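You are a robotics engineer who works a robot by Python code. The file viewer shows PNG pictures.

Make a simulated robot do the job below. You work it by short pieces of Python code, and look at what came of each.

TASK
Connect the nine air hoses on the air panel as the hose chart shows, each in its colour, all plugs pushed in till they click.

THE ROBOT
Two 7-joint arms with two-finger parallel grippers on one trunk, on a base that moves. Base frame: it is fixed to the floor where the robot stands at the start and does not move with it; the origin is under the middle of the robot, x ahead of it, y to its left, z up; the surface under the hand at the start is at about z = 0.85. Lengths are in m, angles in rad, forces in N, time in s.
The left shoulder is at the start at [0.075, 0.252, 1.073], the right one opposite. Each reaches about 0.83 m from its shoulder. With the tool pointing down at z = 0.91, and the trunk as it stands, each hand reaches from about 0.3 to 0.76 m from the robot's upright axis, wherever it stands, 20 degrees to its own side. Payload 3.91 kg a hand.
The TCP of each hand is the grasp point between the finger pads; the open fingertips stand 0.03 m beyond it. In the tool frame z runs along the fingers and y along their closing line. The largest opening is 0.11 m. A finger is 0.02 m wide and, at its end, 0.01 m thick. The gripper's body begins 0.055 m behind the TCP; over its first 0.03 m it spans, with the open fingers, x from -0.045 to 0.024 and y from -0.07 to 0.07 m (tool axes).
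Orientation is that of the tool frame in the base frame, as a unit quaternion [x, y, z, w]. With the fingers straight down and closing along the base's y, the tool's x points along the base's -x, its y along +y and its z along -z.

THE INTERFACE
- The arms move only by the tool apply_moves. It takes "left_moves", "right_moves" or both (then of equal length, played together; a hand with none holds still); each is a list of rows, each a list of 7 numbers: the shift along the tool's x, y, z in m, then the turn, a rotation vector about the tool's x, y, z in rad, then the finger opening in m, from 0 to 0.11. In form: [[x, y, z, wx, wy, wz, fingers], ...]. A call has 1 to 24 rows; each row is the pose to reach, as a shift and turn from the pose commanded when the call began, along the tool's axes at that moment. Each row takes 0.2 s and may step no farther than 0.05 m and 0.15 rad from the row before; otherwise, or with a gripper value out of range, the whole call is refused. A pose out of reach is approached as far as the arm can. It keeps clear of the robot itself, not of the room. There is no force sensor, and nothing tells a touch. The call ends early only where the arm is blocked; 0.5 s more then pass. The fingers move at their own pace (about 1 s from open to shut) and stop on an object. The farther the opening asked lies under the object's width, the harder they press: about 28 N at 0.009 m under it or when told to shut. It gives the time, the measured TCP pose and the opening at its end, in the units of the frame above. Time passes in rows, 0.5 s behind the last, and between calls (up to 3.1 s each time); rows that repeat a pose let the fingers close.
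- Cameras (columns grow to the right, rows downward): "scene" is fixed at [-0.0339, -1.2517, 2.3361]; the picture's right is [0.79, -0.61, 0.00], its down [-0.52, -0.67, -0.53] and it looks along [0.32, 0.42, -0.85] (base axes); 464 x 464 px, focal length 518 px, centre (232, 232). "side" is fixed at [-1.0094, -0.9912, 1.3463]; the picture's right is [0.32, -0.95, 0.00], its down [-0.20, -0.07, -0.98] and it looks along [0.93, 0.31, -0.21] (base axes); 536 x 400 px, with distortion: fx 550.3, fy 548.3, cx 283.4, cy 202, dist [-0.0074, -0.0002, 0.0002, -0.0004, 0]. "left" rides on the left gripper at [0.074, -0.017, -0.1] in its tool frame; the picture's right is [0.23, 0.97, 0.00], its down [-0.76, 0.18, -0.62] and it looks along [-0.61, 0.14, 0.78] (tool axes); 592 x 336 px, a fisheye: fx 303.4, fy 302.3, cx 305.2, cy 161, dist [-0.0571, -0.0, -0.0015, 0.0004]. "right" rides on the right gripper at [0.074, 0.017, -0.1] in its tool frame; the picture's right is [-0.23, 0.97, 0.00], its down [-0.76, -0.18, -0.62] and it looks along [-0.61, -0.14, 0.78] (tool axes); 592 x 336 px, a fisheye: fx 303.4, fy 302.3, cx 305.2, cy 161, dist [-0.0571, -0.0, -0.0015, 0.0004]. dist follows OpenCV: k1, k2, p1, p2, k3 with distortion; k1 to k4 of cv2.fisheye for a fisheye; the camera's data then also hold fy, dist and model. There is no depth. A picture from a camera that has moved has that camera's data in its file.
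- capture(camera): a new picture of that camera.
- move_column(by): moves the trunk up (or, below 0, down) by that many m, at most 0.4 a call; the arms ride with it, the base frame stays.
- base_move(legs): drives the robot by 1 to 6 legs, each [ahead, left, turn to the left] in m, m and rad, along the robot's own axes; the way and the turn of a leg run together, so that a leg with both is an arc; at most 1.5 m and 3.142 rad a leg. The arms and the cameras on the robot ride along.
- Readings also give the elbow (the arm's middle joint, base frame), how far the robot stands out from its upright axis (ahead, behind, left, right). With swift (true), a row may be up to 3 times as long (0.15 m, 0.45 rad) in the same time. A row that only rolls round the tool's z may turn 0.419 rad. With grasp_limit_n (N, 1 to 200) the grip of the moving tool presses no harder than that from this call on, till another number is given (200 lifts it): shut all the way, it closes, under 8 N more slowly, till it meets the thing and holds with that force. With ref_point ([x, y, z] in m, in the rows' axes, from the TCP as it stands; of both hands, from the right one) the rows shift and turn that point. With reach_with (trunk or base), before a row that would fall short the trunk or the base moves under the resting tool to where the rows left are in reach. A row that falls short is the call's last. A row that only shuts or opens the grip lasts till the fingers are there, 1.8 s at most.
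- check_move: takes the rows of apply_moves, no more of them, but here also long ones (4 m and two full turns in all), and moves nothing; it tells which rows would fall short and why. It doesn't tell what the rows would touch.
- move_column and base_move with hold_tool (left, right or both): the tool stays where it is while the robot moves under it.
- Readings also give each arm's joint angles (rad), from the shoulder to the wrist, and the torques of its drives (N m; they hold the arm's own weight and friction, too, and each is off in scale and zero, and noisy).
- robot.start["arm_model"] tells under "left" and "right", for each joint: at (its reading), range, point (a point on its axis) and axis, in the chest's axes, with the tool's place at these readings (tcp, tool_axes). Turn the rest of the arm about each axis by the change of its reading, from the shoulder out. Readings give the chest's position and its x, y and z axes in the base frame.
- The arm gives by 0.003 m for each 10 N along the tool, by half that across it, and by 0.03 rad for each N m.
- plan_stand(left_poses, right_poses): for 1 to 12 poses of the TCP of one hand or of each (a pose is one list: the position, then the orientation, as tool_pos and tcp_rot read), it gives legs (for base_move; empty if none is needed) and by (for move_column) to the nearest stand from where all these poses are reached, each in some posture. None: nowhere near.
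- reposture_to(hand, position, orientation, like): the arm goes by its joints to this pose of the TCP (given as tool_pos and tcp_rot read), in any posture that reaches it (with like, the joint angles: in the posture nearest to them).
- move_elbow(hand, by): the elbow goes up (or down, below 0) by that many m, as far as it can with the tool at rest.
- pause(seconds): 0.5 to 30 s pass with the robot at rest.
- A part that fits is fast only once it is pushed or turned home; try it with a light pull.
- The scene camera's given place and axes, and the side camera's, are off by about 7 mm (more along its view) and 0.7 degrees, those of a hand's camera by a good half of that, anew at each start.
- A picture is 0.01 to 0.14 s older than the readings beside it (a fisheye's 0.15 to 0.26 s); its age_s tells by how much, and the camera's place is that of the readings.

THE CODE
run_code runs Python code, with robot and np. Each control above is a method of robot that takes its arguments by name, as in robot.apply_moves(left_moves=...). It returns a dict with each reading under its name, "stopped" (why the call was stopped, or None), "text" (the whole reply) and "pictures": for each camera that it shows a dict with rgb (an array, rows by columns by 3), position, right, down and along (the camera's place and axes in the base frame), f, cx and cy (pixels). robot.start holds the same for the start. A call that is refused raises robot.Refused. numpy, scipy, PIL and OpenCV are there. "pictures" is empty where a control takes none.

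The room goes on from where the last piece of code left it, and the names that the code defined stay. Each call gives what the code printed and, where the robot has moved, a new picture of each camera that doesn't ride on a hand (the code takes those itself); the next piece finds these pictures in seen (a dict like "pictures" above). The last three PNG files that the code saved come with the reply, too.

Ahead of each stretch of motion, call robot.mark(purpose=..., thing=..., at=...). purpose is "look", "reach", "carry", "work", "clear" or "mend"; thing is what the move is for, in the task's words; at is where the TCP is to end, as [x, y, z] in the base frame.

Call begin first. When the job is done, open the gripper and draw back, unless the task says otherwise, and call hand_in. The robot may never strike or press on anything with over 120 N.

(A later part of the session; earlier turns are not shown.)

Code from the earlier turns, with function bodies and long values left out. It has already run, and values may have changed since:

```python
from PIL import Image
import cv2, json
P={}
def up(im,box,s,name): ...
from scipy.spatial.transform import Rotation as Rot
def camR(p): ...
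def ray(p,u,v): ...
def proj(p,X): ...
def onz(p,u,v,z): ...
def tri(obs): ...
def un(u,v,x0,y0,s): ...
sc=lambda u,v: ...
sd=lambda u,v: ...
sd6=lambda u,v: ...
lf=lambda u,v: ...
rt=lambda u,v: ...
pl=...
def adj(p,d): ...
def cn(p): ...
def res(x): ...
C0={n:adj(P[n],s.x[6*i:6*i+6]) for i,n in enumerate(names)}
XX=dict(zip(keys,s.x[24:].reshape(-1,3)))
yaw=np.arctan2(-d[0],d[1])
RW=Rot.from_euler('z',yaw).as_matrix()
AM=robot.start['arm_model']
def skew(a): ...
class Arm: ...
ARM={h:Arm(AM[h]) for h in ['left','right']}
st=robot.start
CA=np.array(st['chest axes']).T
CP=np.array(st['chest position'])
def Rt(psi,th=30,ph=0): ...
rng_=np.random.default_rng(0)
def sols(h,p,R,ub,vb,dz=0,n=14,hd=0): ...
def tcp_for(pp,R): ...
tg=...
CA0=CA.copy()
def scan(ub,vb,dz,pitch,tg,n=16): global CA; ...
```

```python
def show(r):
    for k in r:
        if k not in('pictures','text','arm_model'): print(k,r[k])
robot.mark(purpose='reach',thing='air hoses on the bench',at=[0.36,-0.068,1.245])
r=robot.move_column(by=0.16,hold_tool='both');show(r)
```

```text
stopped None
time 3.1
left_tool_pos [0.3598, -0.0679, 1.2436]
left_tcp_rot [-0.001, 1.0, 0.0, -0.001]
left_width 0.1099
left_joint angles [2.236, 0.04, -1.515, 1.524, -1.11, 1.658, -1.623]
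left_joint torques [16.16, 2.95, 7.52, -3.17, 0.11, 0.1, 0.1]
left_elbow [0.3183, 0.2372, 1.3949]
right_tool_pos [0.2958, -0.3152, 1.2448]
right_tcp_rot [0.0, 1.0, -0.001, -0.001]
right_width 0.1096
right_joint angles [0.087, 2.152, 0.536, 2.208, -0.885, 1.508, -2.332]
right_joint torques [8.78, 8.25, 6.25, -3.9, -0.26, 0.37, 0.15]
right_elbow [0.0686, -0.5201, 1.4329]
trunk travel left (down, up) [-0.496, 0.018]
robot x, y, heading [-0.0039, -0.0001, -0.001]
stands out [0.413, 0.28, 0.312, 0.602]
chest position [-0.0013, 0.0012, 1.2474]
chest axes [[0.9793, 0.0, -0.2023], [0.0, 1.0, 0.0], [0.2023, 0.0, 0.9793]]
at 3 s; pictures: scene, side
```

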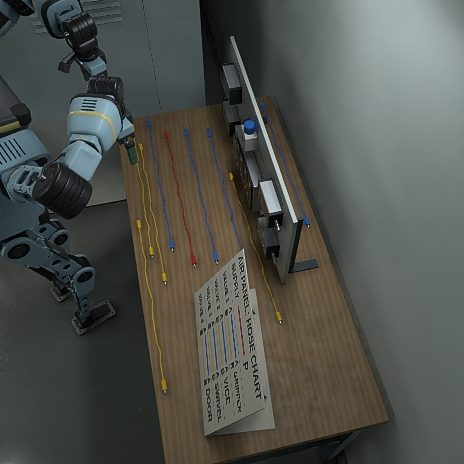

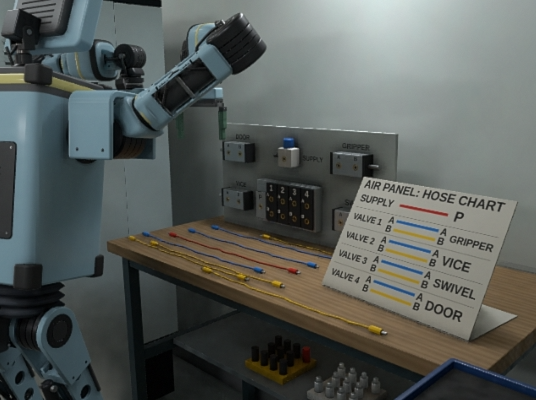

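```python
def sols(h,p,R,ub,vb,n=10,hd=0,cz=1.2474,cx=0.0026,pitch=11.7):
    Rb=Rot.from_euler('z',hd,degrees=True).as_matrix()
    cp=np.array([ub,vb,0])+Rb@np.array([cx,0,cz]);ca=Rb@Rot.from_euler('y',pitch,degrees=True).as_matrix()
    A=ARM[h];out=[]
    for i in range(n):
        a=i/(n-1)
        q0=np.array([0.8+1.6*a,0.4,-0.9-1.4*a,1.6,-2.5+1.2*a,1.5,-1.3])
        q,e=A.ik(ca.T@(p-cp),ca.T@R,q0,it=50)
        if e<1e-3:
            pts=A.fk(q)[2]@ca.T+cp
            out.append((np.min(np.minimum(q-A.rng[:,0],A.rng[:,1]-q)),q,pts[3]))
    return sorted(out,key=lambda t:-t[0])
XW={k:XX[k]@RW for k in XX}
tg={}
for k in pl:
    if k[:2]!='y4': tg[k]=('left',XW[k],90) if k[-1]=='L' else ('right',XW[k],-90)
for k,h,v,z in [('swB','right',-.425,.953),('grB','right',-.425,1.123),('dA','left',.16,1.123),('vA','left',.16,.953),('3B','left',-.168,.933),('3A','left',-.168,.983),('2B','right',-.117,.933),('2A','right',-.117,.983),('S','right',-.125,1.123)]:
    tg[k]=(h,(0.74,v,z),0)
print('          ',' '.join(f'{k:>5}' for k in tg))
for ub in [0.07,0.10,0.13]:
  for vb in [-0.09,-0.125]:
    o=[]
    for k,(h,pp,psi) in tg.items():
        R=Rt(psi);s_=sols(h,tcp_for(pp,R),R,ub,vb,n=6)
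        o.append(f'{s_[0][0]:5.2f}' if s_ else '  -- ')
    print(ub,vb,' '.join(o))
r=robot.capture(camera='left');print(r.keys(),r['text'])
```

```text
y1R   y1L   y2R   y2L   y3R   y3L   b1R   b1L    rR    rL   b2R   b2L   b3R   b3L   swB   grB    dA    vA    3B    3A    2B    2A     S
0.07 -0.09  0.59  0.02  0.31  0.36  0.35  0.29  0.34  0.42  0.39  0.39  0.45  0.45  0.34  0.15  0.52  0.43  0.62  0.73   --   0.08  0.47  0.49  0.52
0.07 -0.125  0.56  0.12  0.34  0.40  0.32  0.32  0.37  0.45  0.36  0.42  0.43  0.48  0.15  0.38  0.62  0.51  0.55  0.65  0.22  0.26  0.35  0.38  0.41
0.1 -0.09  0.58  0.03  0.30  0.34  0.33  0.28  0.33  0.40  0.37  0.37  0.43  0.43  0.54  0.50  0.63  0.52  0.69  0.76  0.19  0.22  0.54  0.57  0.59
0.1 -0.125  0.53  0.12  0.34  0.36  0.30  0.30  0.36  0.43  0.34  0.40  0.40  0.45  0.51  0.52  0.72  0.60  0.62  0.75  0.32  0.35  0.44  0.46  0.49
0.13 -0.09  0.57  0.02  0.29  0.27  0.30  0.26  0.32  0.38  0.35  0.35  0.40  0.40  0.50  0.46  0.72  0.58  0.74  0.73  0.28  0.30  0.60  0.62  0.64
0.13 -0.125  0.49  0.11  0.33  0.27  0.27  0.27  0.35  0.41  0.32  0.38  0.38  0.43  0.48  0.48  0.73  0.66  0.69  0.73  0.39  0.41  0.50  0.52  0.54
dict_keys(['stopped', 'text', 'taken', 'pictures']) taken
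at 3 s; pictures: none, as the robot has not moved
```

```python
LAST={}
def upd(r):
    for k in r:
        if k not in('pictures','text','arm_model'): LAST[k]=r[k]
    return r
upd(r0:=robot.start)
LAST['robot x, y, heading']=[-0.0039,-0.0001,-0.001]
def leg_to(u,v,hd):
    x,y,h=LAST['robot x, y, heading']
    T=RW@np.array([u,v,0]);d=Rot.from_euler('z',-h).as_matrix()[:2,:2]@(T[:2]-[x,y]);th=yaw+hd-h
    V=np.array([[np.sin(th)/th,-(1-np.cos(th))/th],[(1-np.cos(th))/th,np.sin(th)/th]]) if abs(th)>1e-4 else np.eye(2)
    return [*map(float,np.linalg.solve(V,d)),float(th)]
lg=leg_to(0.125,-0.125,0);print(lg)
robot.mark(purpose='reach',thing='air panel and hoses',at=list(RW@np.array([0.49,-0.193,1.244])))
r=upd(robot.base_move(legs=[lg]));show(r)
print(np.array([*r['robot x, y, heading'][:2],0])@RW,np.degrees(r['robot x, y, heading'][2]-yaw))
VIEWS=[]
def cap(h,tag=''):
    p=robot.capture(camera=h)['pictures'][h];p['cam']=h;p['tag']=tag;p['id']=len(VIEWS);VIEWS.append(p);return p
for h in ['left','right']:
    P[h]['cam']=h;P[h]['id']=len(VIEWS);VIEWS.append(P[h])
def view(p,name,s=2,box=None,rot=True):
    im=p['rgb']
    if box: im=im[box[1]:box[3],box[0]:box[2]]
    im=cv2.resize(im,None,fx=s,fy=s,interpolation=cv2.INTER_CUBIC)
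    Image.fromarray(im).save(name)
view(cap('left'),'l.png');view(cap('right'),'r.png')
```

```text
[0.09999978225342396, -0.14900975477554115, -0.43014609929433834]
stopped None
time 5.4
left_tool_pos [0.3662, -0.3733, 1.2453]
left_tcp_rot [0.208, 0.978, -0.001, 0.0]
left_width 0.1099
left_joint angles [2.238, 0.04, -1.515, 1.524, -1.11, 1.66, -1.623]
left_joint torques [16.05, 2.41, 7.11, -3.39, 0.11, 0.06, 0.1]
left_elbow [0.4501, -0.0804, 1.3963]
right_tool_pos [0.2075, -0.5732, 1.2442]
right_tcp_rot [0.21, 0.978, 0.0, 0.0]
right_width 0.1096
right_joint angles [0.089, 2.154, 0.536, 2.208, -0.883, 1.508, -2.332]
right_joint torques [8.65, 8.23, 6.4, -4.2, -0.16, 0.31, 0.1]
right_elbow [-0.0849, -0.6684, 1.4376]
trunk travel left (down, up) [-0.496, 0.018]
robot x, y, heading [0.0664, -0.1646, -0.421]
stands out [0.413, 0.28, 0.312, 0.602]
chest position [0.0664, -0.1651, 1.2475]
chest axes [[0.8934, -0.4012, -0.2023], [0.4097, 0.9122, 0.0006], [0.1843, -0.0834, 0.9793]]
[ 0.1291 -0.1218  0.    ] 0.5813286680862503
at 5 s; pictures: scene, side, l.png, r.png
```

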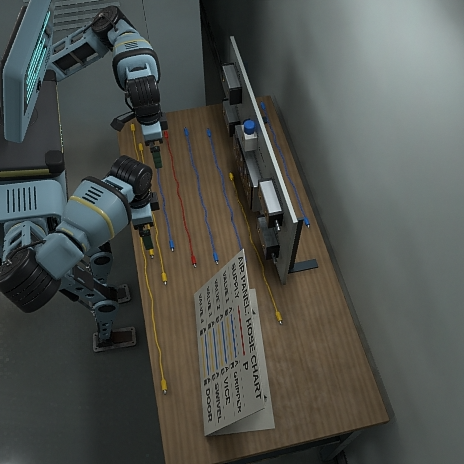

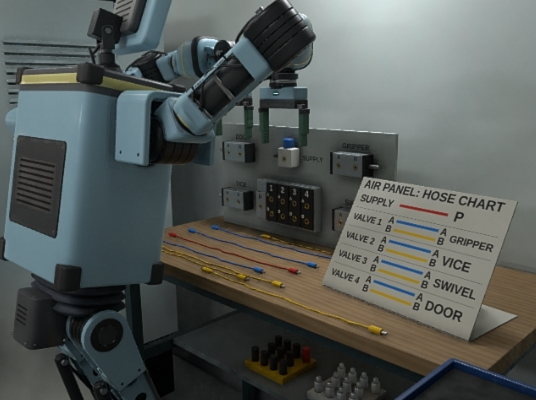

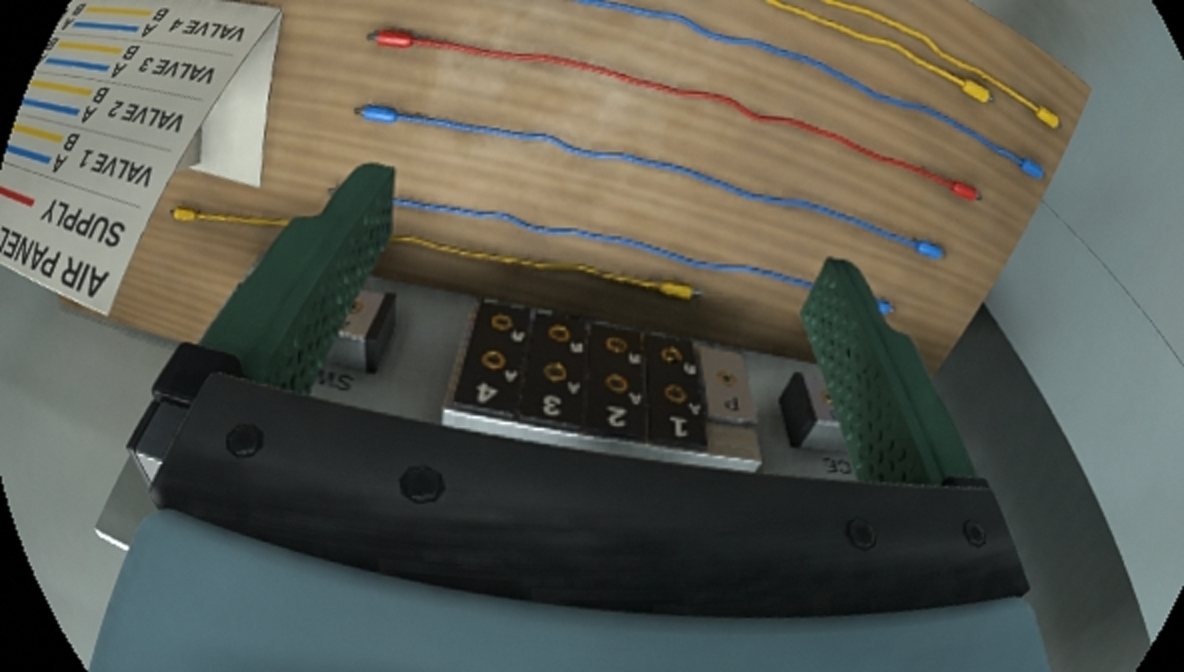

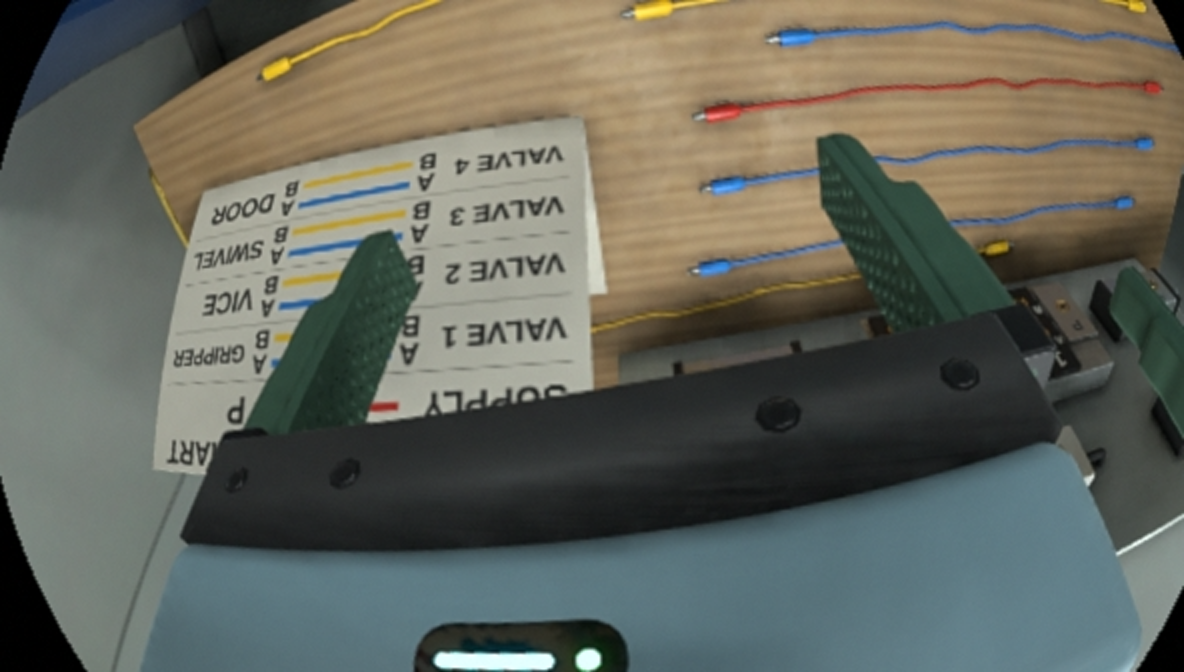

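```python
from scipy.spatial.transform import Slerp
from scipy.interpolate import PchipInterpolator
H=['left','right']
WID={'left':0.11,'right':0.11}
def pose(h):
    return np.array(LAST[h+'_tool_pos'])@RW, RW.T@Rot.from_quat(LAST[h+'_tcp_rot']).as_matrix()
def ang(R):
    d=R@Rt(0).T; return Rot.from_matrix(d).as_euler('ZYX',degrees=True).round(1)
def path(h,wps):
    p0,R0=pose(h);ps=[p0];Rs=[R0];ws=[WID[h]]
    for w in wps:
        ps.append(np.array(w[0],float) if w[0] is not None else ps[-1]);Rs.append(w[1] if len(w)>1 and w[1] is not None else Rs[-1]);ws.append(w[2] if len(w)>2 and w[2] is not None else ws[-1])
    c=[max(np.linalg.norm(ps[i+1]-ps[i])/0.05,Rot.from_matrix(Rs[i].T@Rs[i+1]).magnitude()/0.15,0.4) for i in range(len(ps)-1)]
    return np.array(ps),Rs,np.array(ws),np.array(c)
def sample(pa,c,n):
    ps,Rs,ws,_=pa;t=np.r_[0,np.cumsum(c)];x=np.arange(1,n+1)/n
    s=(0.6*x+0.4*(0.5-0.5*np.cos(np.pi*x)))*t[-1];s=np.minimum(s,t[-1])
    pp=PchipInterpolator(t,ps)(s);RR=Slerp(t,Rot.from_matrix(Rs))(s).as_matrix();ww=np.interp(s,t,ws)
    return pp,RR,ww
def plan(W,speed=1.0,nmin=1):
    pas={h:path(h,w) for h,w in W.items()}
    if len({len(p[3]) for p in pas.values()})==1:
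        c=np.max([p[3] for p in pas.values()],0);cs={h:c for h in pas}
    else: cs={h:pas[h][3] for h in pas}
    n=nmin
    while True:
        S={h:sample(pas[h],cs[h],n) for h in pas};ok=True
        for h,(pp,RR,ww) in S.items():
            a=np.vstack([pas[h][0][0],pp]);B=Rot.from_matrix(np.concatenate([[pas[h][1][0]],RR]))
            if np.linalg.norm(np.diff(a,axis=0),axis=1).max()>0.0485*speed or (B[:-1].inv()*B[1:]).magnitude().max()>0.146*min(1,speed*1.3): ok=False
        if ok: return pas,S,n
        n+=1
def rows_of(p0,R0,pp,RR,ww):
    return [[*map(float,R0.T@(p-p0)),*map(float,Rot.from_matrix(R0.T@R).as_rotvec()),float(np.clip(w,0,0.11))] for p,R,w in zip(pp,RR,ww)]
def state(hs=H):
    for h in hs:
        p,R=pose(h);print(h,p,ang(R),'w',LAST[h+'_width'],'q',np.round(LAST[h+'_joint angles'],2),'el',(np.array(LAST[h+'_elbow'])@RW).round(2),'tq',LAST[h+'_joint torques'])
def go(W,speed=1.0,nmin=1,check=True,dry=False,**kw):
    pas,S,n=plan(W,speed,nmin)
    if check or dry:
        idx=np.unique(np.linspace(0,n-1,min(n,24)).round().astype(int))
        c=robot.check_move(**{h+'_moves':rows_of(pas[h][0][0],pas[h][1][0],*[a[idx] for a in S[h]]) for h in S})
        if dry: print(n,c['text']);return c
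        if 'short' in c['text'] and 'No row' not in c['text'] and 'no row' not in c['text']: print('CHECK',c['text']);raise RuntimeError('check')
    i=0;base={h:(pas[h][0][0],pas[h][1][0]) for h in S}
    while i<n:
        j=min(n,i+24)
        r=upd(robot.apply_moves(**{h+'_moves':rows_of(*base[h],*[a[i:j] for a in S[h]]) for h in S},**kw))
        for h in S: WID[h]=float(S[h][2][j-1]);base[h]=(S[h][0][j-1],S[h][1][j-1])
        if r['stopped']: print('STOPPED',r['stopped']);state(list(S));raise RuntimeError('stopped')
        i=j
    print('rows',n,'t',LAST['time']);state(list(S));return r
def mark(purpose,thing,p): robot.mark(purpose=purpose,thing=thing,at=[float(x) for x in RW@np.array(p,float)])
state()
c=go({'left':[((0.54,-0.13,1.13),Rt(0,30),0.11)]},dry=True);print(c.keys())
c=go({'left':[((1.2,-0.13,1.13),Rt(0,30),0.11)]},dry=True);print({k:v for k,v in c.items() if k!='text'})
```

```text
left [ 0.4887 -0.1861  1.2453] [ 0.6 30.  -0.1] w 0.1099 q [ 2.24  0.04 -1.52  1.52 -1.11  1.66 -1.62] el [0.44 0.12 1.4 ] tq [16.05, 2.41, 7.11, -3.39, 0.11, 0.06, 0.1]
right [ 0.4281 -0.434   1.2442] [ 0.5 30.  -0. ] w 0.1096 q [ 0.09  2.15  0.54  2.21 -0.88  1.51 -2.33] el [ 0.2  -0.64  1.44] tq [8.65, 8.23, 6.4, -4.2, -0.16, 0.31, 0.1]
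5 every row is in reach
dict_keys(['stopped', 'text', 'every row is in reach', 'pictures'])
19 left hand would fall short: row 7, 8, 9, 10, 11, 12, 13, 14, 15, 16, 17, 18, 19 (row 7: the arm would meet the robot's body; short by 0.013 m and 0.017 rad; no clear posture reaches the last pose from here; it does with the base 0.45 m ahead and 0.0 to the left; with reach_with the robot looks for a place from which the rows are in reach)
{'stopped': None, 'left hand would fall short': "row 7, 8, 9, 10, 11, 12, 13, 14, 15, 16, 17, 18, 19 (row 7: the arm would meet the robot's body; short by 0.013 m and 0.017 rad; no clear posture reaches the last pose from here; it does with the base 0.45 m ahead and 0.0 to the left; with reach_with the robot looks for a place from which the rows are in reach)", 'pictures': {}}
at 5 s; pictures: scene, side
```

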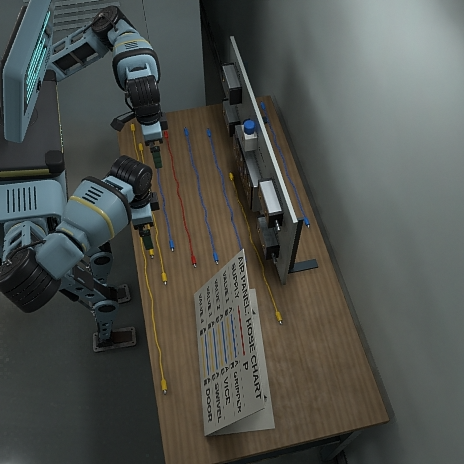

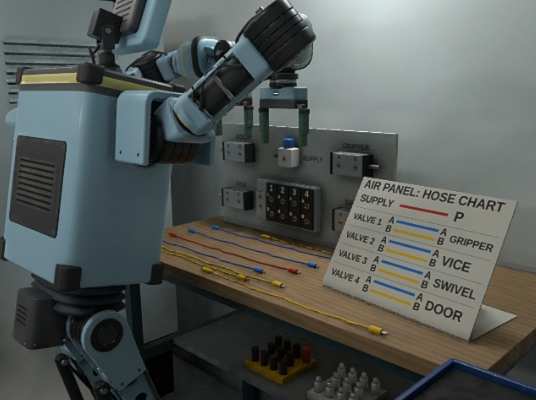

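```python
def go(W,speed=1.0,nmin=1,check=True,dry=False,**kw):
    pas,S,n=plan(W,speed,nmin)
    if check or dry:
        idx=np.unique(np.linspace(0,n-1,min(n,24)).round().astype(int))
        c=robot.check_move(**{h+'_moves':rows_of(pas[h][0][0],pas[h][1][0],*[a[idx] for a in S[h]]) for h in S})
        if dry: print(n,c['text']);return c
        if 'short' in c['text']: print('CHECK',c['text']);raise RuntimeError('check')
    i=0;base={h:(pas[h][0][0],pas[h][1][0]) for h in S}
    while i<n:
        j=min(n,i+24)
        r=upd(robot.apply_moves(**{h+'_moves':rows_of(*base[h],*[a[i:j] for a in S[h]]) for h in S},**kw))
        for h in S: WID[h]=float(S[h][2][j-1]);base[h]=(S[h][0][j-1],S[h][1][j-1])
        if r['stopped']: print('STOPPED',r['stopped']);state(list(S));raise RuntimeError('stopped')
        i=j
    print('rows',n,'t',LAST['time']);state(list(S));return r
mark('reach','innermost yellow hose plug',(0.53,-0.13,1.10))
r=go({'left':[((0.53,-0.13,1.10),Rt(0,35),0.11)]})
print(r['pictures'].keys())
view(cap('left'),'l.png')
```

```text
rows 6 t 7.1
left [ 0.5317 -0.1309  1.1004] [ 0.  -4.8 -0. ] w 0.1099 q [ 2.19  0.16 -1.89  2.07 -1.91  1.36 -1.17] el [0.46 0.16 1.37] tq [14.72, 1.89, 7.15, -2.45, -0.61, 0.19, 0.14]
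dict_keys([])
at 7 s; pictures: scene, side, l.png
```

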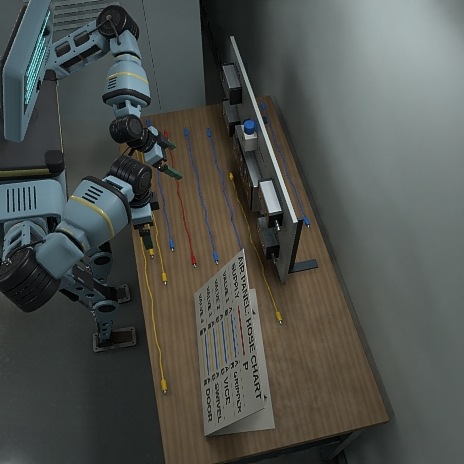

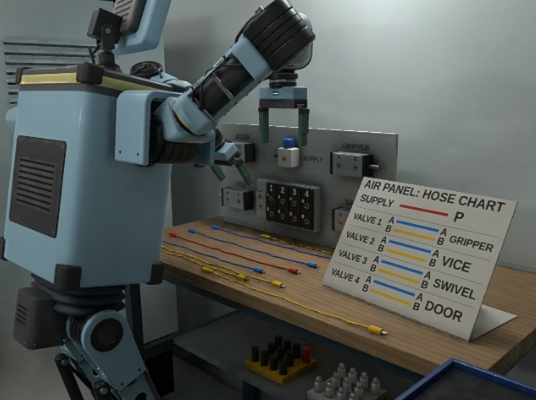

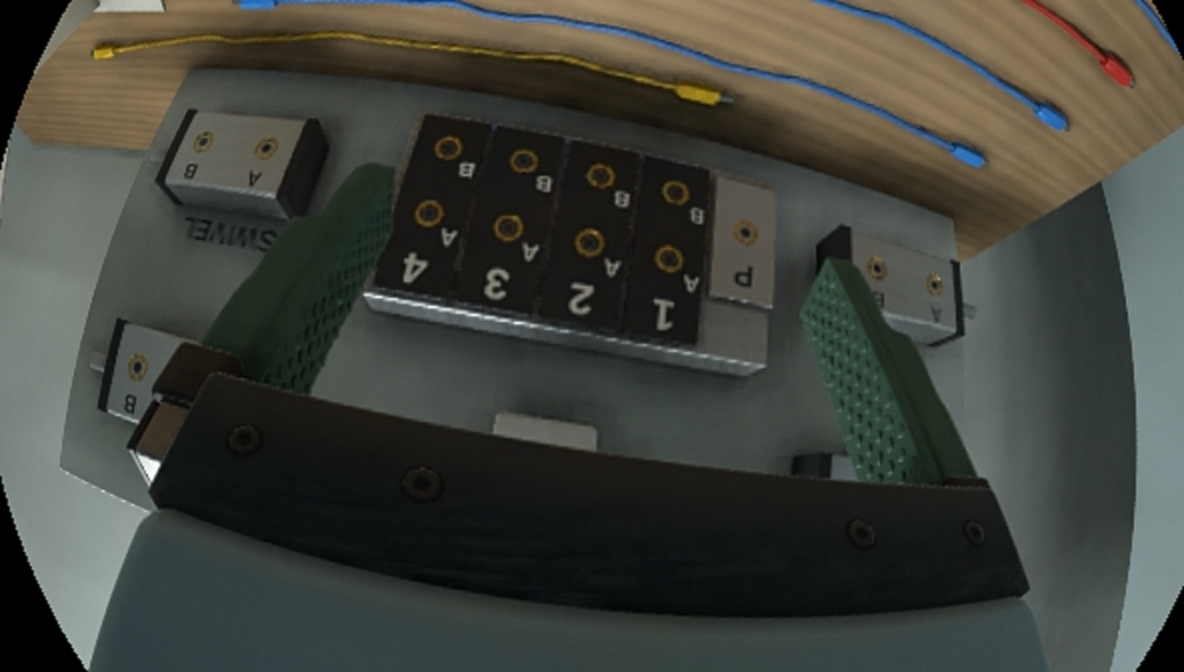

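```python
a=robot.capture(camera='left')['pictures']['left'];print(np.abs(a['rgb'].astype(int)-VIEWS[-1]['rgb']).mean(),a['position'],VIEWS[-1]['position'])
mark('reach','innermost yellow hose plug',(0.67,-0.07,0.935))
r=go({'left':[((0.67,-0.07,0.935),Rt(0,30),0.075)]})
p=cap('left');view(p,'l.png');print(proj(p,RW@XW['y4L']))
```

```text
3.6215780512655513 [ 0.3145 -0.3062  1.1407] [ 0.3145 -0.3062  1.1407]
rows 6 t 8.8
left [ 0.6704 -0.069   0.9322] [-0.3 -0.3  0.1] w 0.0748 q [ 1.84  0.22 -2.12  1.57 -2.12  0.99 -1.5 ] el [0.47 0.18 1.25] tq [19.06, 0.69, 7.52, -1.67, -0.5, 0.13, 0.17]
[[312.1598  94.9797]]
at 9 s; pictures: scene, side, l.png
```

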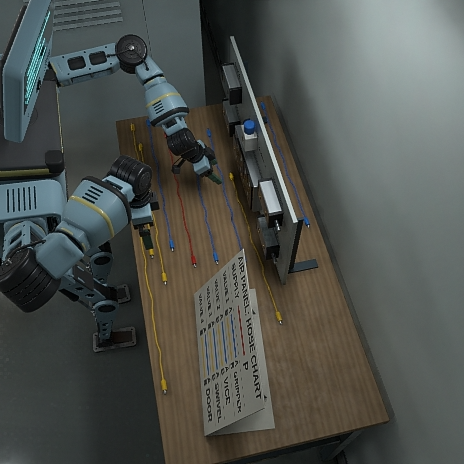

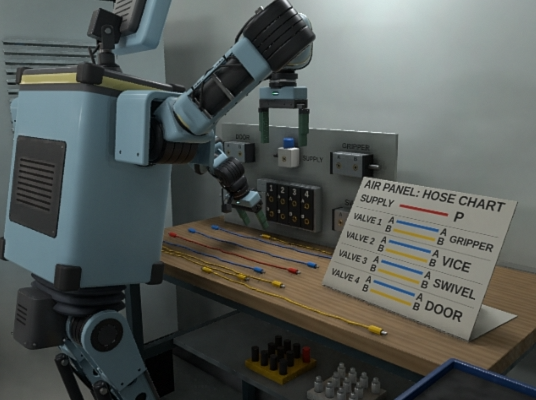

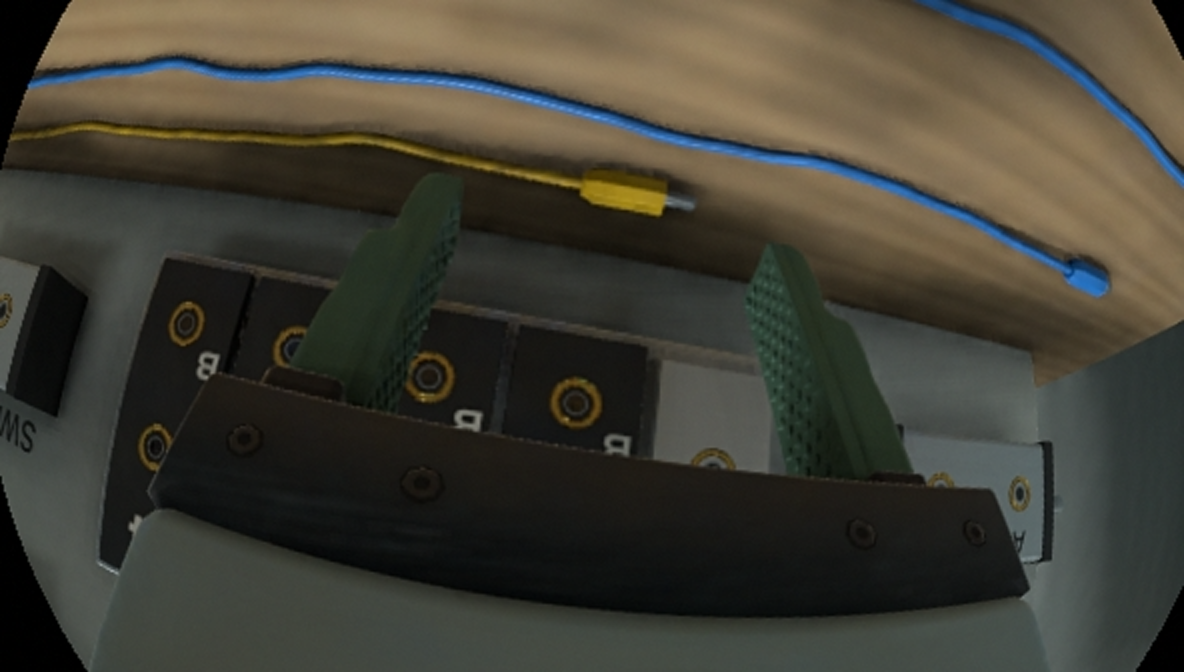

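```python
def capn(h,n=5,tag=''):
    ps=[robot.capture(camera=h)['pictures'][h] for i in range(n)]
    p=dict(ps[-1]);p['rgb']=np.mean([q['rgb'] for q in ps],0).round().astype(np.uint8);p['cam']=h;p['tag']=tag
    if h in H: p['id']=len(VIEWS);p['tcp']=pose(h);p['w']=LAST[h+'_width'];VIEWS.append(p)
    return p
p=capn('left',10)
def zoom(p,box,s,gain=1.0):
    im=p['rgb'][box[1]:box[3],box[0]:box[2]].astype(np.float32)*gain
    return np.clip(cv2.resize(im,None,fx=s,fy=s,interpolation=cv2.INTER_CUBIC),0,255).astype(np.uint8)
def save(a,n): Image.fromarray(a).save(n)
save(zoom(p,(270,70,360,120),12,1.5),'a.png');save(zoom(p,(260,175,320,225),16,1.8),'b.png');save(zoom(p,(510,115,570,160),14,1.3),'c.png')
```

```text
at 9 s; pictures: a.png, b.png, c.png
```

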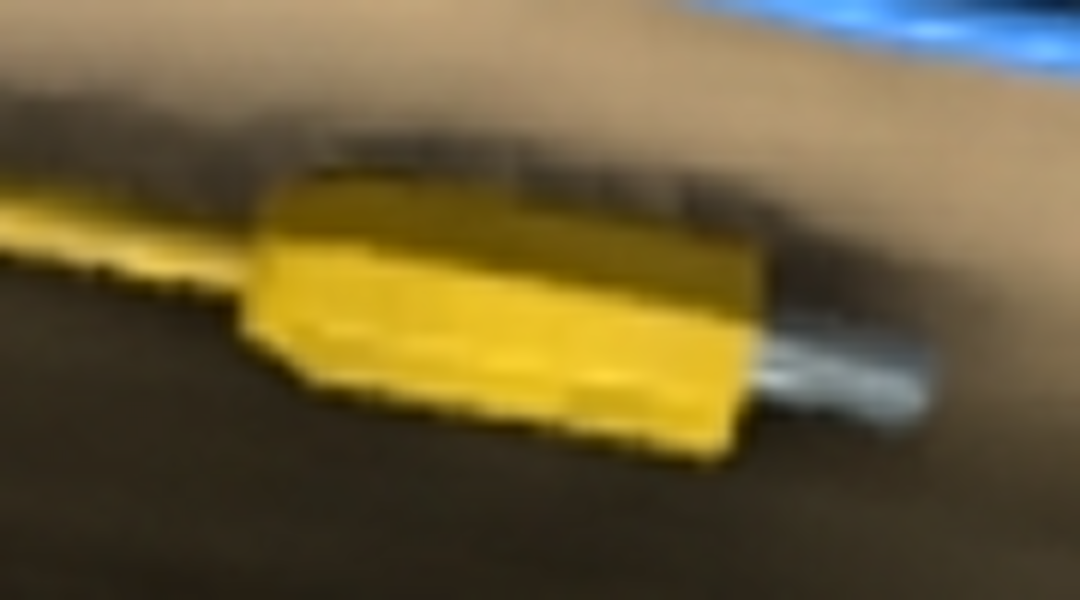

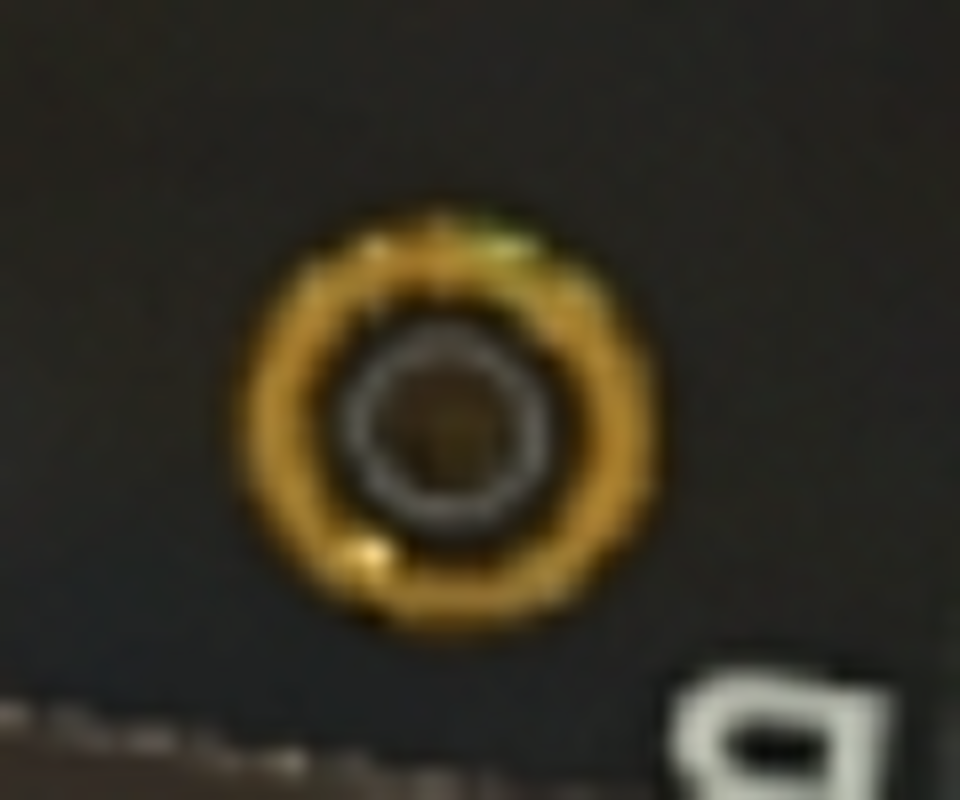

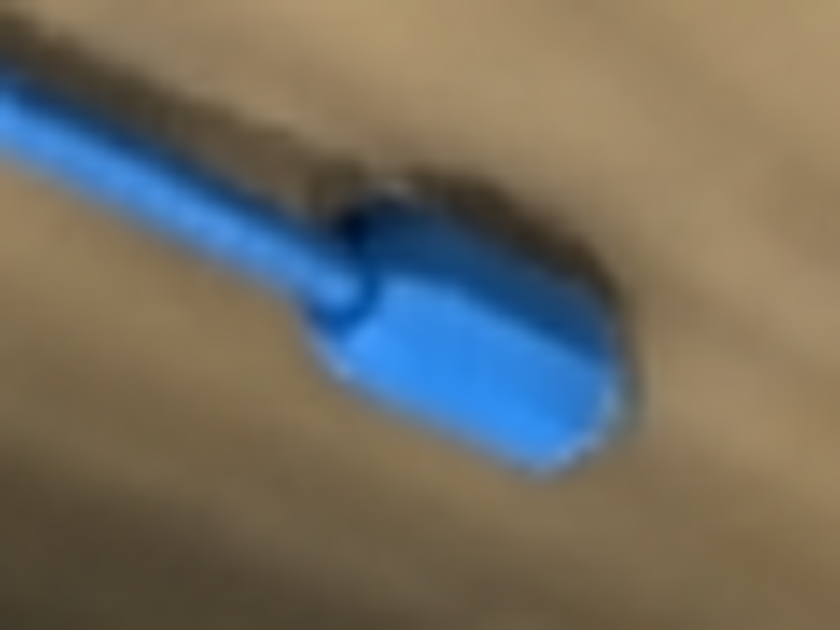

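```python
NOM={}
for h,sg in [('left',-1),('right',1)]:
    p0=P[h];Rtool=Rot.from_quat(st[h+'_tcp_rot']).as_matrix()
    print(h,Rtool.T@(p0['position']-np.array(st[h+'_tool_pos'])),(Rtool.T@camR(p0)).T)
pp,RR=p['tcp'];print((RW@RR).T@(p['position']-RW@pp),((RW@RR).T@camR(p)).T)
print(st['text'][:0])
def nomR(sg):
    al=np.array([-0.074,-sg*0.017,0.095]);al/=np.linalg.norm(al);rr=np.cross([0,0,1.],al);rr/=np.linalg.norm(rr)
    if rr[1]<0: rr=-rr
    return np.array([rr,np.cross(al,rr),al]).T
print(nomR(-1).T)
def toolcam(h,d=np.zeros(6)):
    sg=-1 if h=='left' else 1
    q={k:P[h][k] for k in['f','fy','cx','cy','dist','model']};R=Rot.from_rotvec(d[3:]).as_matrix()@nomR(sg)
    q['position']=np.array([0.074,sg*0.017,-0.1])+d[:3];q['right'],q['down'],q['along']=R.T;return q
def overlay(p,box,s,segs,cam,gain=1.5):
    im=zoom(p,box,s,gain)
    for a,b,col in segs:
        X=np.linspace(a,b,6);uv=(proj(cam,X)-box[:2]+0.5)*s-0.5
        cv2.polylines(im,[np.round(uv*16).astype(np.int32)],False,col,1,cv2.LINE_AA,4)
    return im
def fing(w):
    S=[]
    for sg in(-1,1):
        y0,y1=sg*w/2,sg*(w/2+0.01)
        for x in(-.01,.01):
            for y in(y0,y1): S.append(([x,y,.03],[x,y,-.02],(255,0,0)))
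            S.append(([x,y0,.03],[x,y1,.03],(255,0,0)))
        for y in(y0,y1): S.append(([-.01,y,.03],[.01,y,.03],(255,0,0)))
    return S
save(overlay(p,(140,70,260,210),7,fing(0.075),toolcam('left'),2),'a.png');save(overlay(p,(350,105,470,245),7,fing(0.075),toolcam('left'),2),'b.png')
```

```text
left [ 0.0726 -0.0161 -0.0992] [[ 0.2261  0.9741  0.0003]
 [-0.7609  0.1768 -0.6243]
 [-0.6082  0.141   0.7812]]
right [ 0.0729  0.0168 -0.1004] [[-0.2284  0.9736 -0.0032]
 [-0.7611 -0.1805 -0.623 ]
 [-0.6072 -0.1398  0.7822]]
[ 0.0749 -0.0162 -0.1007] [[ 0.2271  0.9738 -0.0021]
 [-0.7617  0.1763 -0.6235]
 [-0.6068  0.1433  0.7819]]

[[ 0.2239  0.9746 -0.    ]
 [-0.7613  0.1749 -0.6243]
 [-0.6085  0.1398  0.7812]]
at 9 s; pictures: a.png, b.png
```

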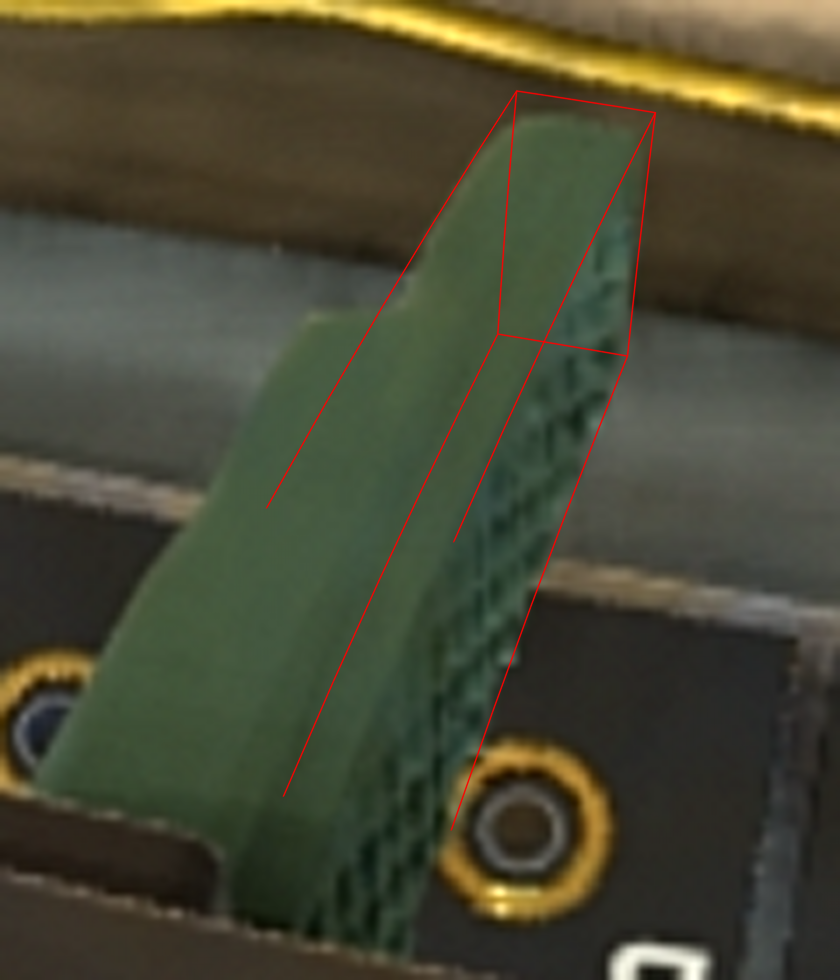

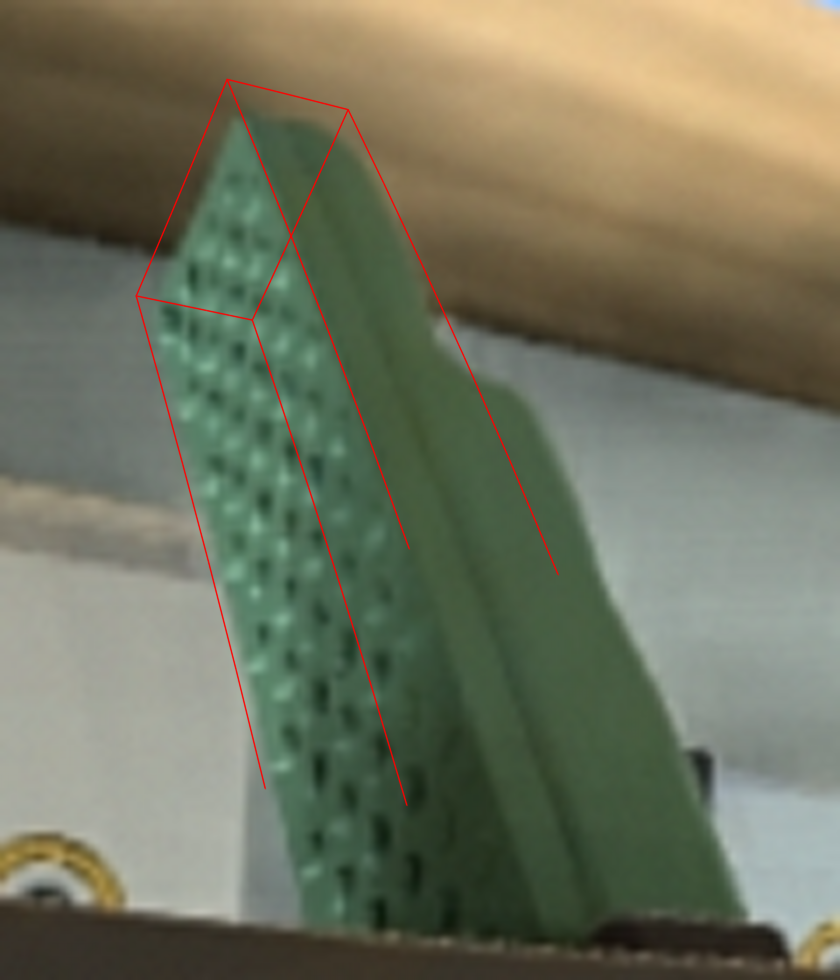

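```python
def nomR(sg):
    al=np.array([-0.6075,-sg*0.1416,0.7816]);al/=np.linalg.norm(al);rr=np.cross([0,0,1.],al);rr/=np.linalg.norm(rr)
    if rr[1]<0: rr=-rr
    return np.array([rr,np.cross(al,rr),al]).T
SG={'left':-1,'right':1}
NP={h:np.array([0.074,SG[h]*0.0172,-0.1]) for h in H};NR={h:nomR(SG[h]) for h in H}
HE={h:np.zeros(6) for h in H}
def toolpose(p):
    h=p['cam'];Rc=RW.T@Rot.from_matrix(camR(p)).as_matrix();R=Rc@NR[h].T;t=np.array(p['position'])@RW-R@NP[h]
    if 'tcp' in p:
        t=(t+p['tcp'][0])/2;R=Rot.from_matrix([R,p['tcp'][1]]).mean().as_matrix()
    return t,R
INTR={k:P['left'][k] for k in['f','fy','cx','cy','dist','model']}
def mkcam(pos,R):
    q=dict(INTR);q['position']=pos;q['right'],q['down'],q['along']=R.T;return q
def toolcam(h,d=None):
    d=HE[h] if d is None else d
    return mkcam(NP[h]+d[:3],Rot.from_rotvec(d[3:]).as_matrix()@NR[h])
def tp(p,e=None):
    if 'T' not in p: p['T']=toolpose(p)
    t,R=p['T'];e=p.get('e',np.zeros(6)) if e is None else e
    return t+e[:3],Rot.from_rotvec(e[3:]).as_matrix()@R
def wcam(p,d=None,e=None):
    t,R=tp(p,e);c=toolcam(p['cam'],d);return mkcam(t+R@c['position'],R@camR(c))
def rect(p,c,ex,ey,half,res,cam=None):
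    cam=cam or wcam(p);hx,hy=np.broadcast_to(half,2);gx=np.arange(-hx,hx+1e-9,res);gy=np.arange(-hy,hy+1e-9,res)
    A,B=np.meshgrid(gx,gy);X=np.array(c)+A[...,None]*np.array(ex)+B[...,None]*np.array(ey)
    uv=proj(cam,X.reshape(-1,3)).reshape(*A.shape,2).astype(np.float32)
    return cv2.remap(p['rgb'],uv[...,0],uv[...,1],cv2.INTER_CUBIC),A,B
EX=np.array([0,-1.,0]);EY=np.array([0,0,-1.])
PORT={}
for i,v in enumerate([-0.0655,-0.117,-0.1685,-0.22]): PORT[f'{i+1}A']=np.array([0.7535,v,0.983]);PORT[f'{i+1}B']=np.array([0.7535,v,0.933])
PORT.update(P=[.7535,-0.014,.956],vB=[.7535,.096,.953],vA=[.7535,.156,.953],sA=[.7535,-.365,.953],sB=[.7535,-.425,.953],gA=[.7535,-.365,1.123],gB=[.7535,-.425,1.123],dB=[.7535,.096,1.123],dA=[.7535,.156,1.123],S=[.7535,-.125,1.123])
PORT={k:np.array(v,float) for k,v in PORT.items()}
def panelview(p,name):
    im,A,B=rect(p,[.7535,-.135,1.03],EX,EY,(.38,.17),.0006)
    im=np.clip(im*1.4,0,255).astype(np.uint8)
    for k,X in PORT.items(): cv2.drawMarker(im,(int(round((-(X[1]+.135)+.38)/.0006)),int(round((-(X[2]-1.03)+.17)/.0006))),(255,0,0),cv2.MARKER_CROSS,8)
    return im
save(np.vstack([panelview(VIEWS[i],'') for i in(0,2)]),'a.png');save(np.vstack([panelview(VIEWS[i],'') for i in(4,6)]),'b.png')
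tc=toolcam('left')
for q in [(150,490),(212,374),(988,490),(1030,590),(160,510),(90,670),(1055,670)]:
    o,d=ray(tc,*un(*q,0,0,2));print(q,o+d*(0.024-o[0])/d[0])
```

```text
(150, 490) [ 0.024  -0.0531 -0.0762]
(212, 374) [ 0.024  -0.053  -0.0588]
(988, 490) [ 0.024   0.0514 -0.0591]
(1030, 590) [ 0.024   0.0524 -0.0771]
(160, 510) [ 0.024  -0.0508 -0.078 ]
(90, 670) [ 0.024  -0.0524 -0.098 ]
(1055, 670) [ 0.024   0.0527 -0.0905]
at 9 s; pictures: a.png, b.png
```

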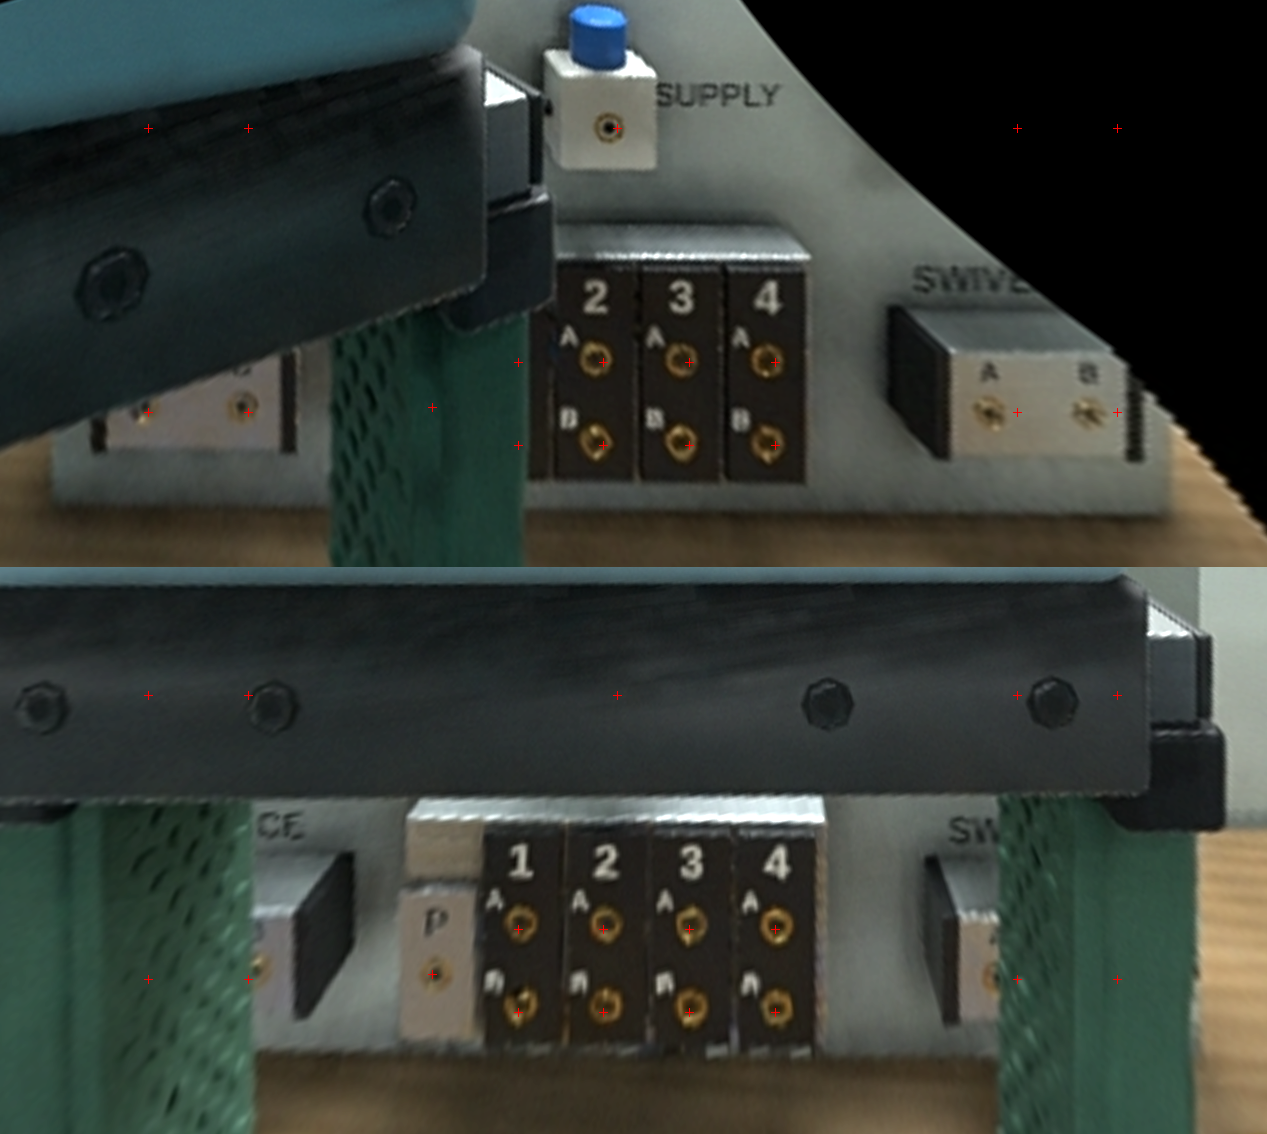

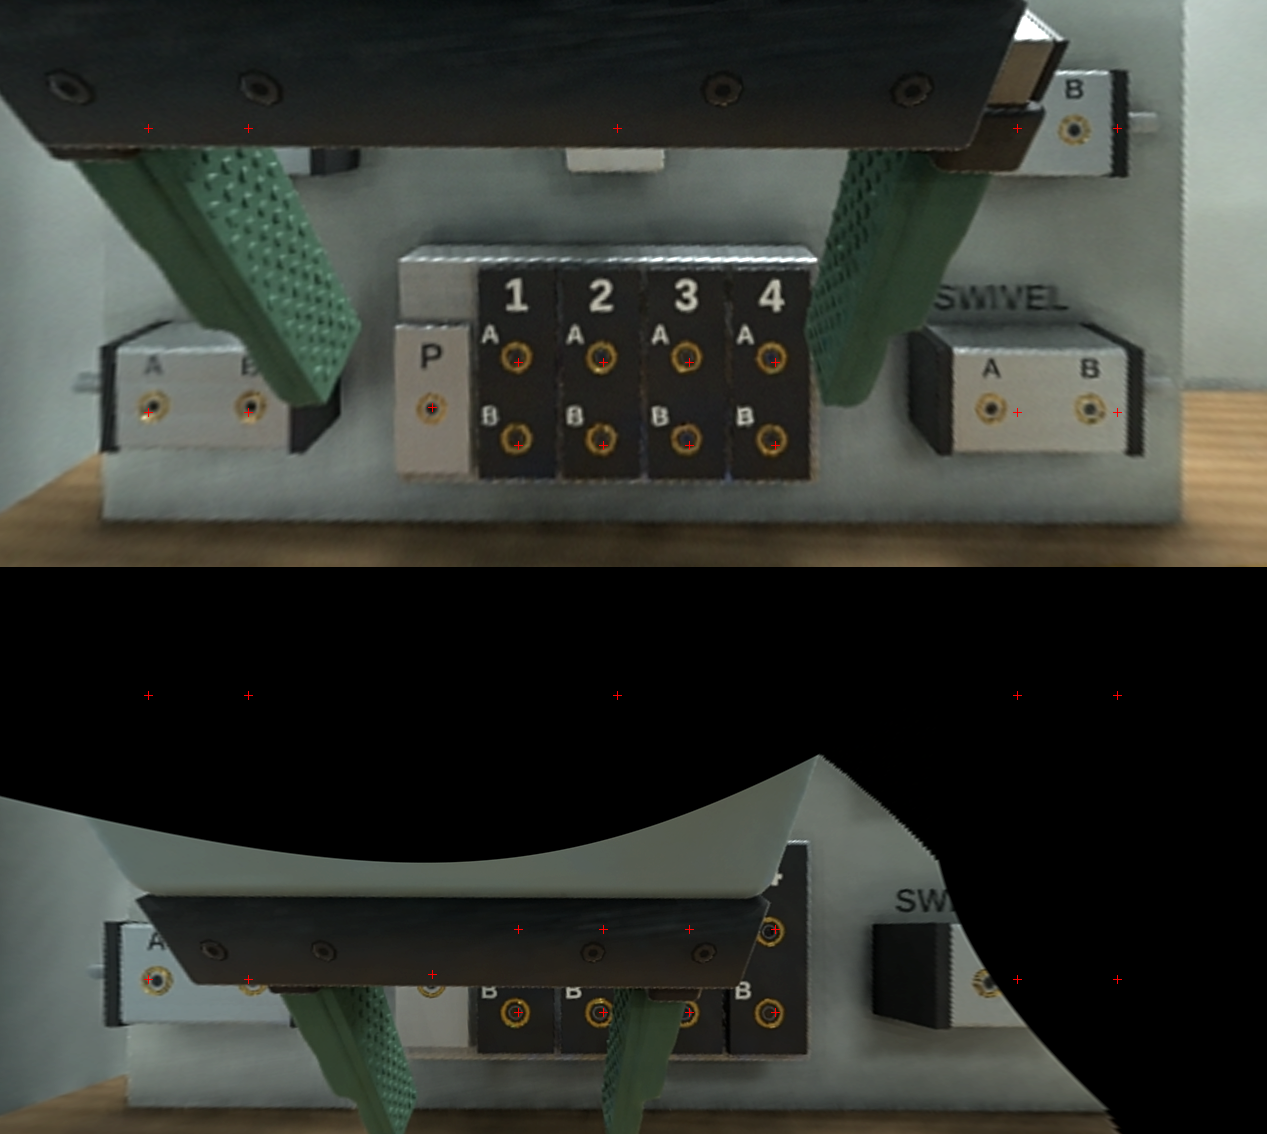

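```python
PORT['sA'][1]=-.349;PORT['sB'][1]=-.409;PORT['gA'][1]=-.339;PORT['gB'][1]=-.399;PORT['P'][2]=.955;PORT['S'][1]=-.122
def brass(im):
    im=im.astype(np.float32);return im[...,0]*0.75+im[...,1]*0.25-im[...,2]
def detport(p,k,srch=0.008,res=0.0002):
    cam=wcam(p);im,A,B=rect(p,PORT[k],EX,EY,0.0125+srch,res,cam)
    b=brass(im);n=int(round(0.0125/res));g=np.arange(-n,n+1)*res;rr=np.hypot(*np.meshgrid(g,g))
    pix=np.linalg.norm(PORT[k]-cam['position'])/303
    T=cv2.GaussianBlur(((rr>0.0060)&(rr<0.0088)).astype(np.float32),(0,0),max(pix*0.9,0.0005)/res)
    m=cv2.matchTemplate(b,T,cv2.TM_CCOEFF_NORMED);_,sc_,_,(x,y)=cv2.minMaxLoc(m)
    dx=dy=0
    if 0<x<m.shape[1]-1: dx=0.5*(m[y,x-1]-m[y,x+1])/(m[y,x-1]-2*m[y,x]+m[y,x+1])
    if 0<y<m.shape[0]-1: dy=0.5*(m[y-1,x]-m[y+1,x])/(m[y-1,x]-2*m[y,x]+m[y+1,x])
    a=A[0,0]+(x+dx+n)*res;bb=B[0,0]+(y+dy+n)*res
    X=PORT[k]+a*EX+bb*EY
    return X,proj(cam,X)[0],sc_
POBS={}
def addports(p,ks=None,thr=0.72,srch=0.008,verbose=True):
    out=[]
    for k in (ks or PORT):
        uv=proj(wcam(p),PORT[k])[0]
        if not(12<uv[0]<580 and 10<uv[1]<326): continue
        X,uv,s_=detport(p,k,srch)
        if s_>thr: POBS[(p['id'],k)]=uv;out.append(f'{k}:{(X-PORT[k])[1]*1e3:.1f},{(X-PORT[k])[2]*1e3:.1f}({s_:.2f})')
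    if verbose: print(p['id'],p['cam'],' '.join(out))
for i in(0,1,2,3,4,6): addports(VIEWS[i])
p4=VIEWS[4];pr=capn('right',8)
save(np.hstack([zoom(p4,(160,70,220,130),10,2),zoom(p4,(385,115,445,175),10,2)]),'a.png')
save(np.hstack([zoom(pr,(165,100,225,160),10,2),zoom(pr,(395,55,455,115),10,2)]),'b.png')
save(np.hstack([zoom(p,(190,75,250,135),10,2),zoom(p,(360,110,420,170),10,2)]),'c.png')
```

```text
0 left 2A:4.6,1.9(0.92) 2B:4.7,2.2(0.88) 3A:5.2,1.1(0.88) 3B:4.8,2.0(0.88) 4A:5.0,0.9(0.90) 4B:4.6,1.3(0.86) vB:4.0,2.6(0.77) sA:0.3,-1.0(0.88) sB:0.9,-1.8(0.83) S:1.7,0.4(0.95)
1 right 3B:-0.4,-8.1(0.73) 4B:-1.2,-8.1(0.78)
2 left 1A:-2.1,3.7(0.89) 1B:-1.9,3.6(0.76) 2A:-1.4,2.9(0.89) 2B:-1.4,3.8(0.84) 3A:-0.8,2.7(0.83) 3B:-1.0,3.0(0.86) 4A:-0.8,2.1(0.89) 4B:-1.2,2.8(0.83) P:-2.6,0.7(0.85)
3 right 
4 left 1A:0.9,3.0(0.96) 1B:0.9,4.1(0.95) 2A:1.4,2.8(0.95) 2B:1.6,3.8(0.95) 3A:1.8,2.8(0.96) 3B:2.0,3.6(0.96) 4A:2.3,2.6(0.95) 4B:2.3,3.3(0.94) P:0.2,-0.1(0.96) vB:-1.3,3.0(0.90) vA:-2.5,3.3(0.89) sA:-0.7,1.8(0.95) sB:0.3,1.6(0.93) gB:-0.5,-0.9(0.96)
6 left 1B:1.5,-0.1(0.97) 2B:2.6,-0.3(0.93) 4A:3.2,-1.6(0.84) 4B:3.6,-0.5(0.98) vA:-4.6,-1.2(0.93)
at 9 s; pictures: a.png, b.png, c.png
```

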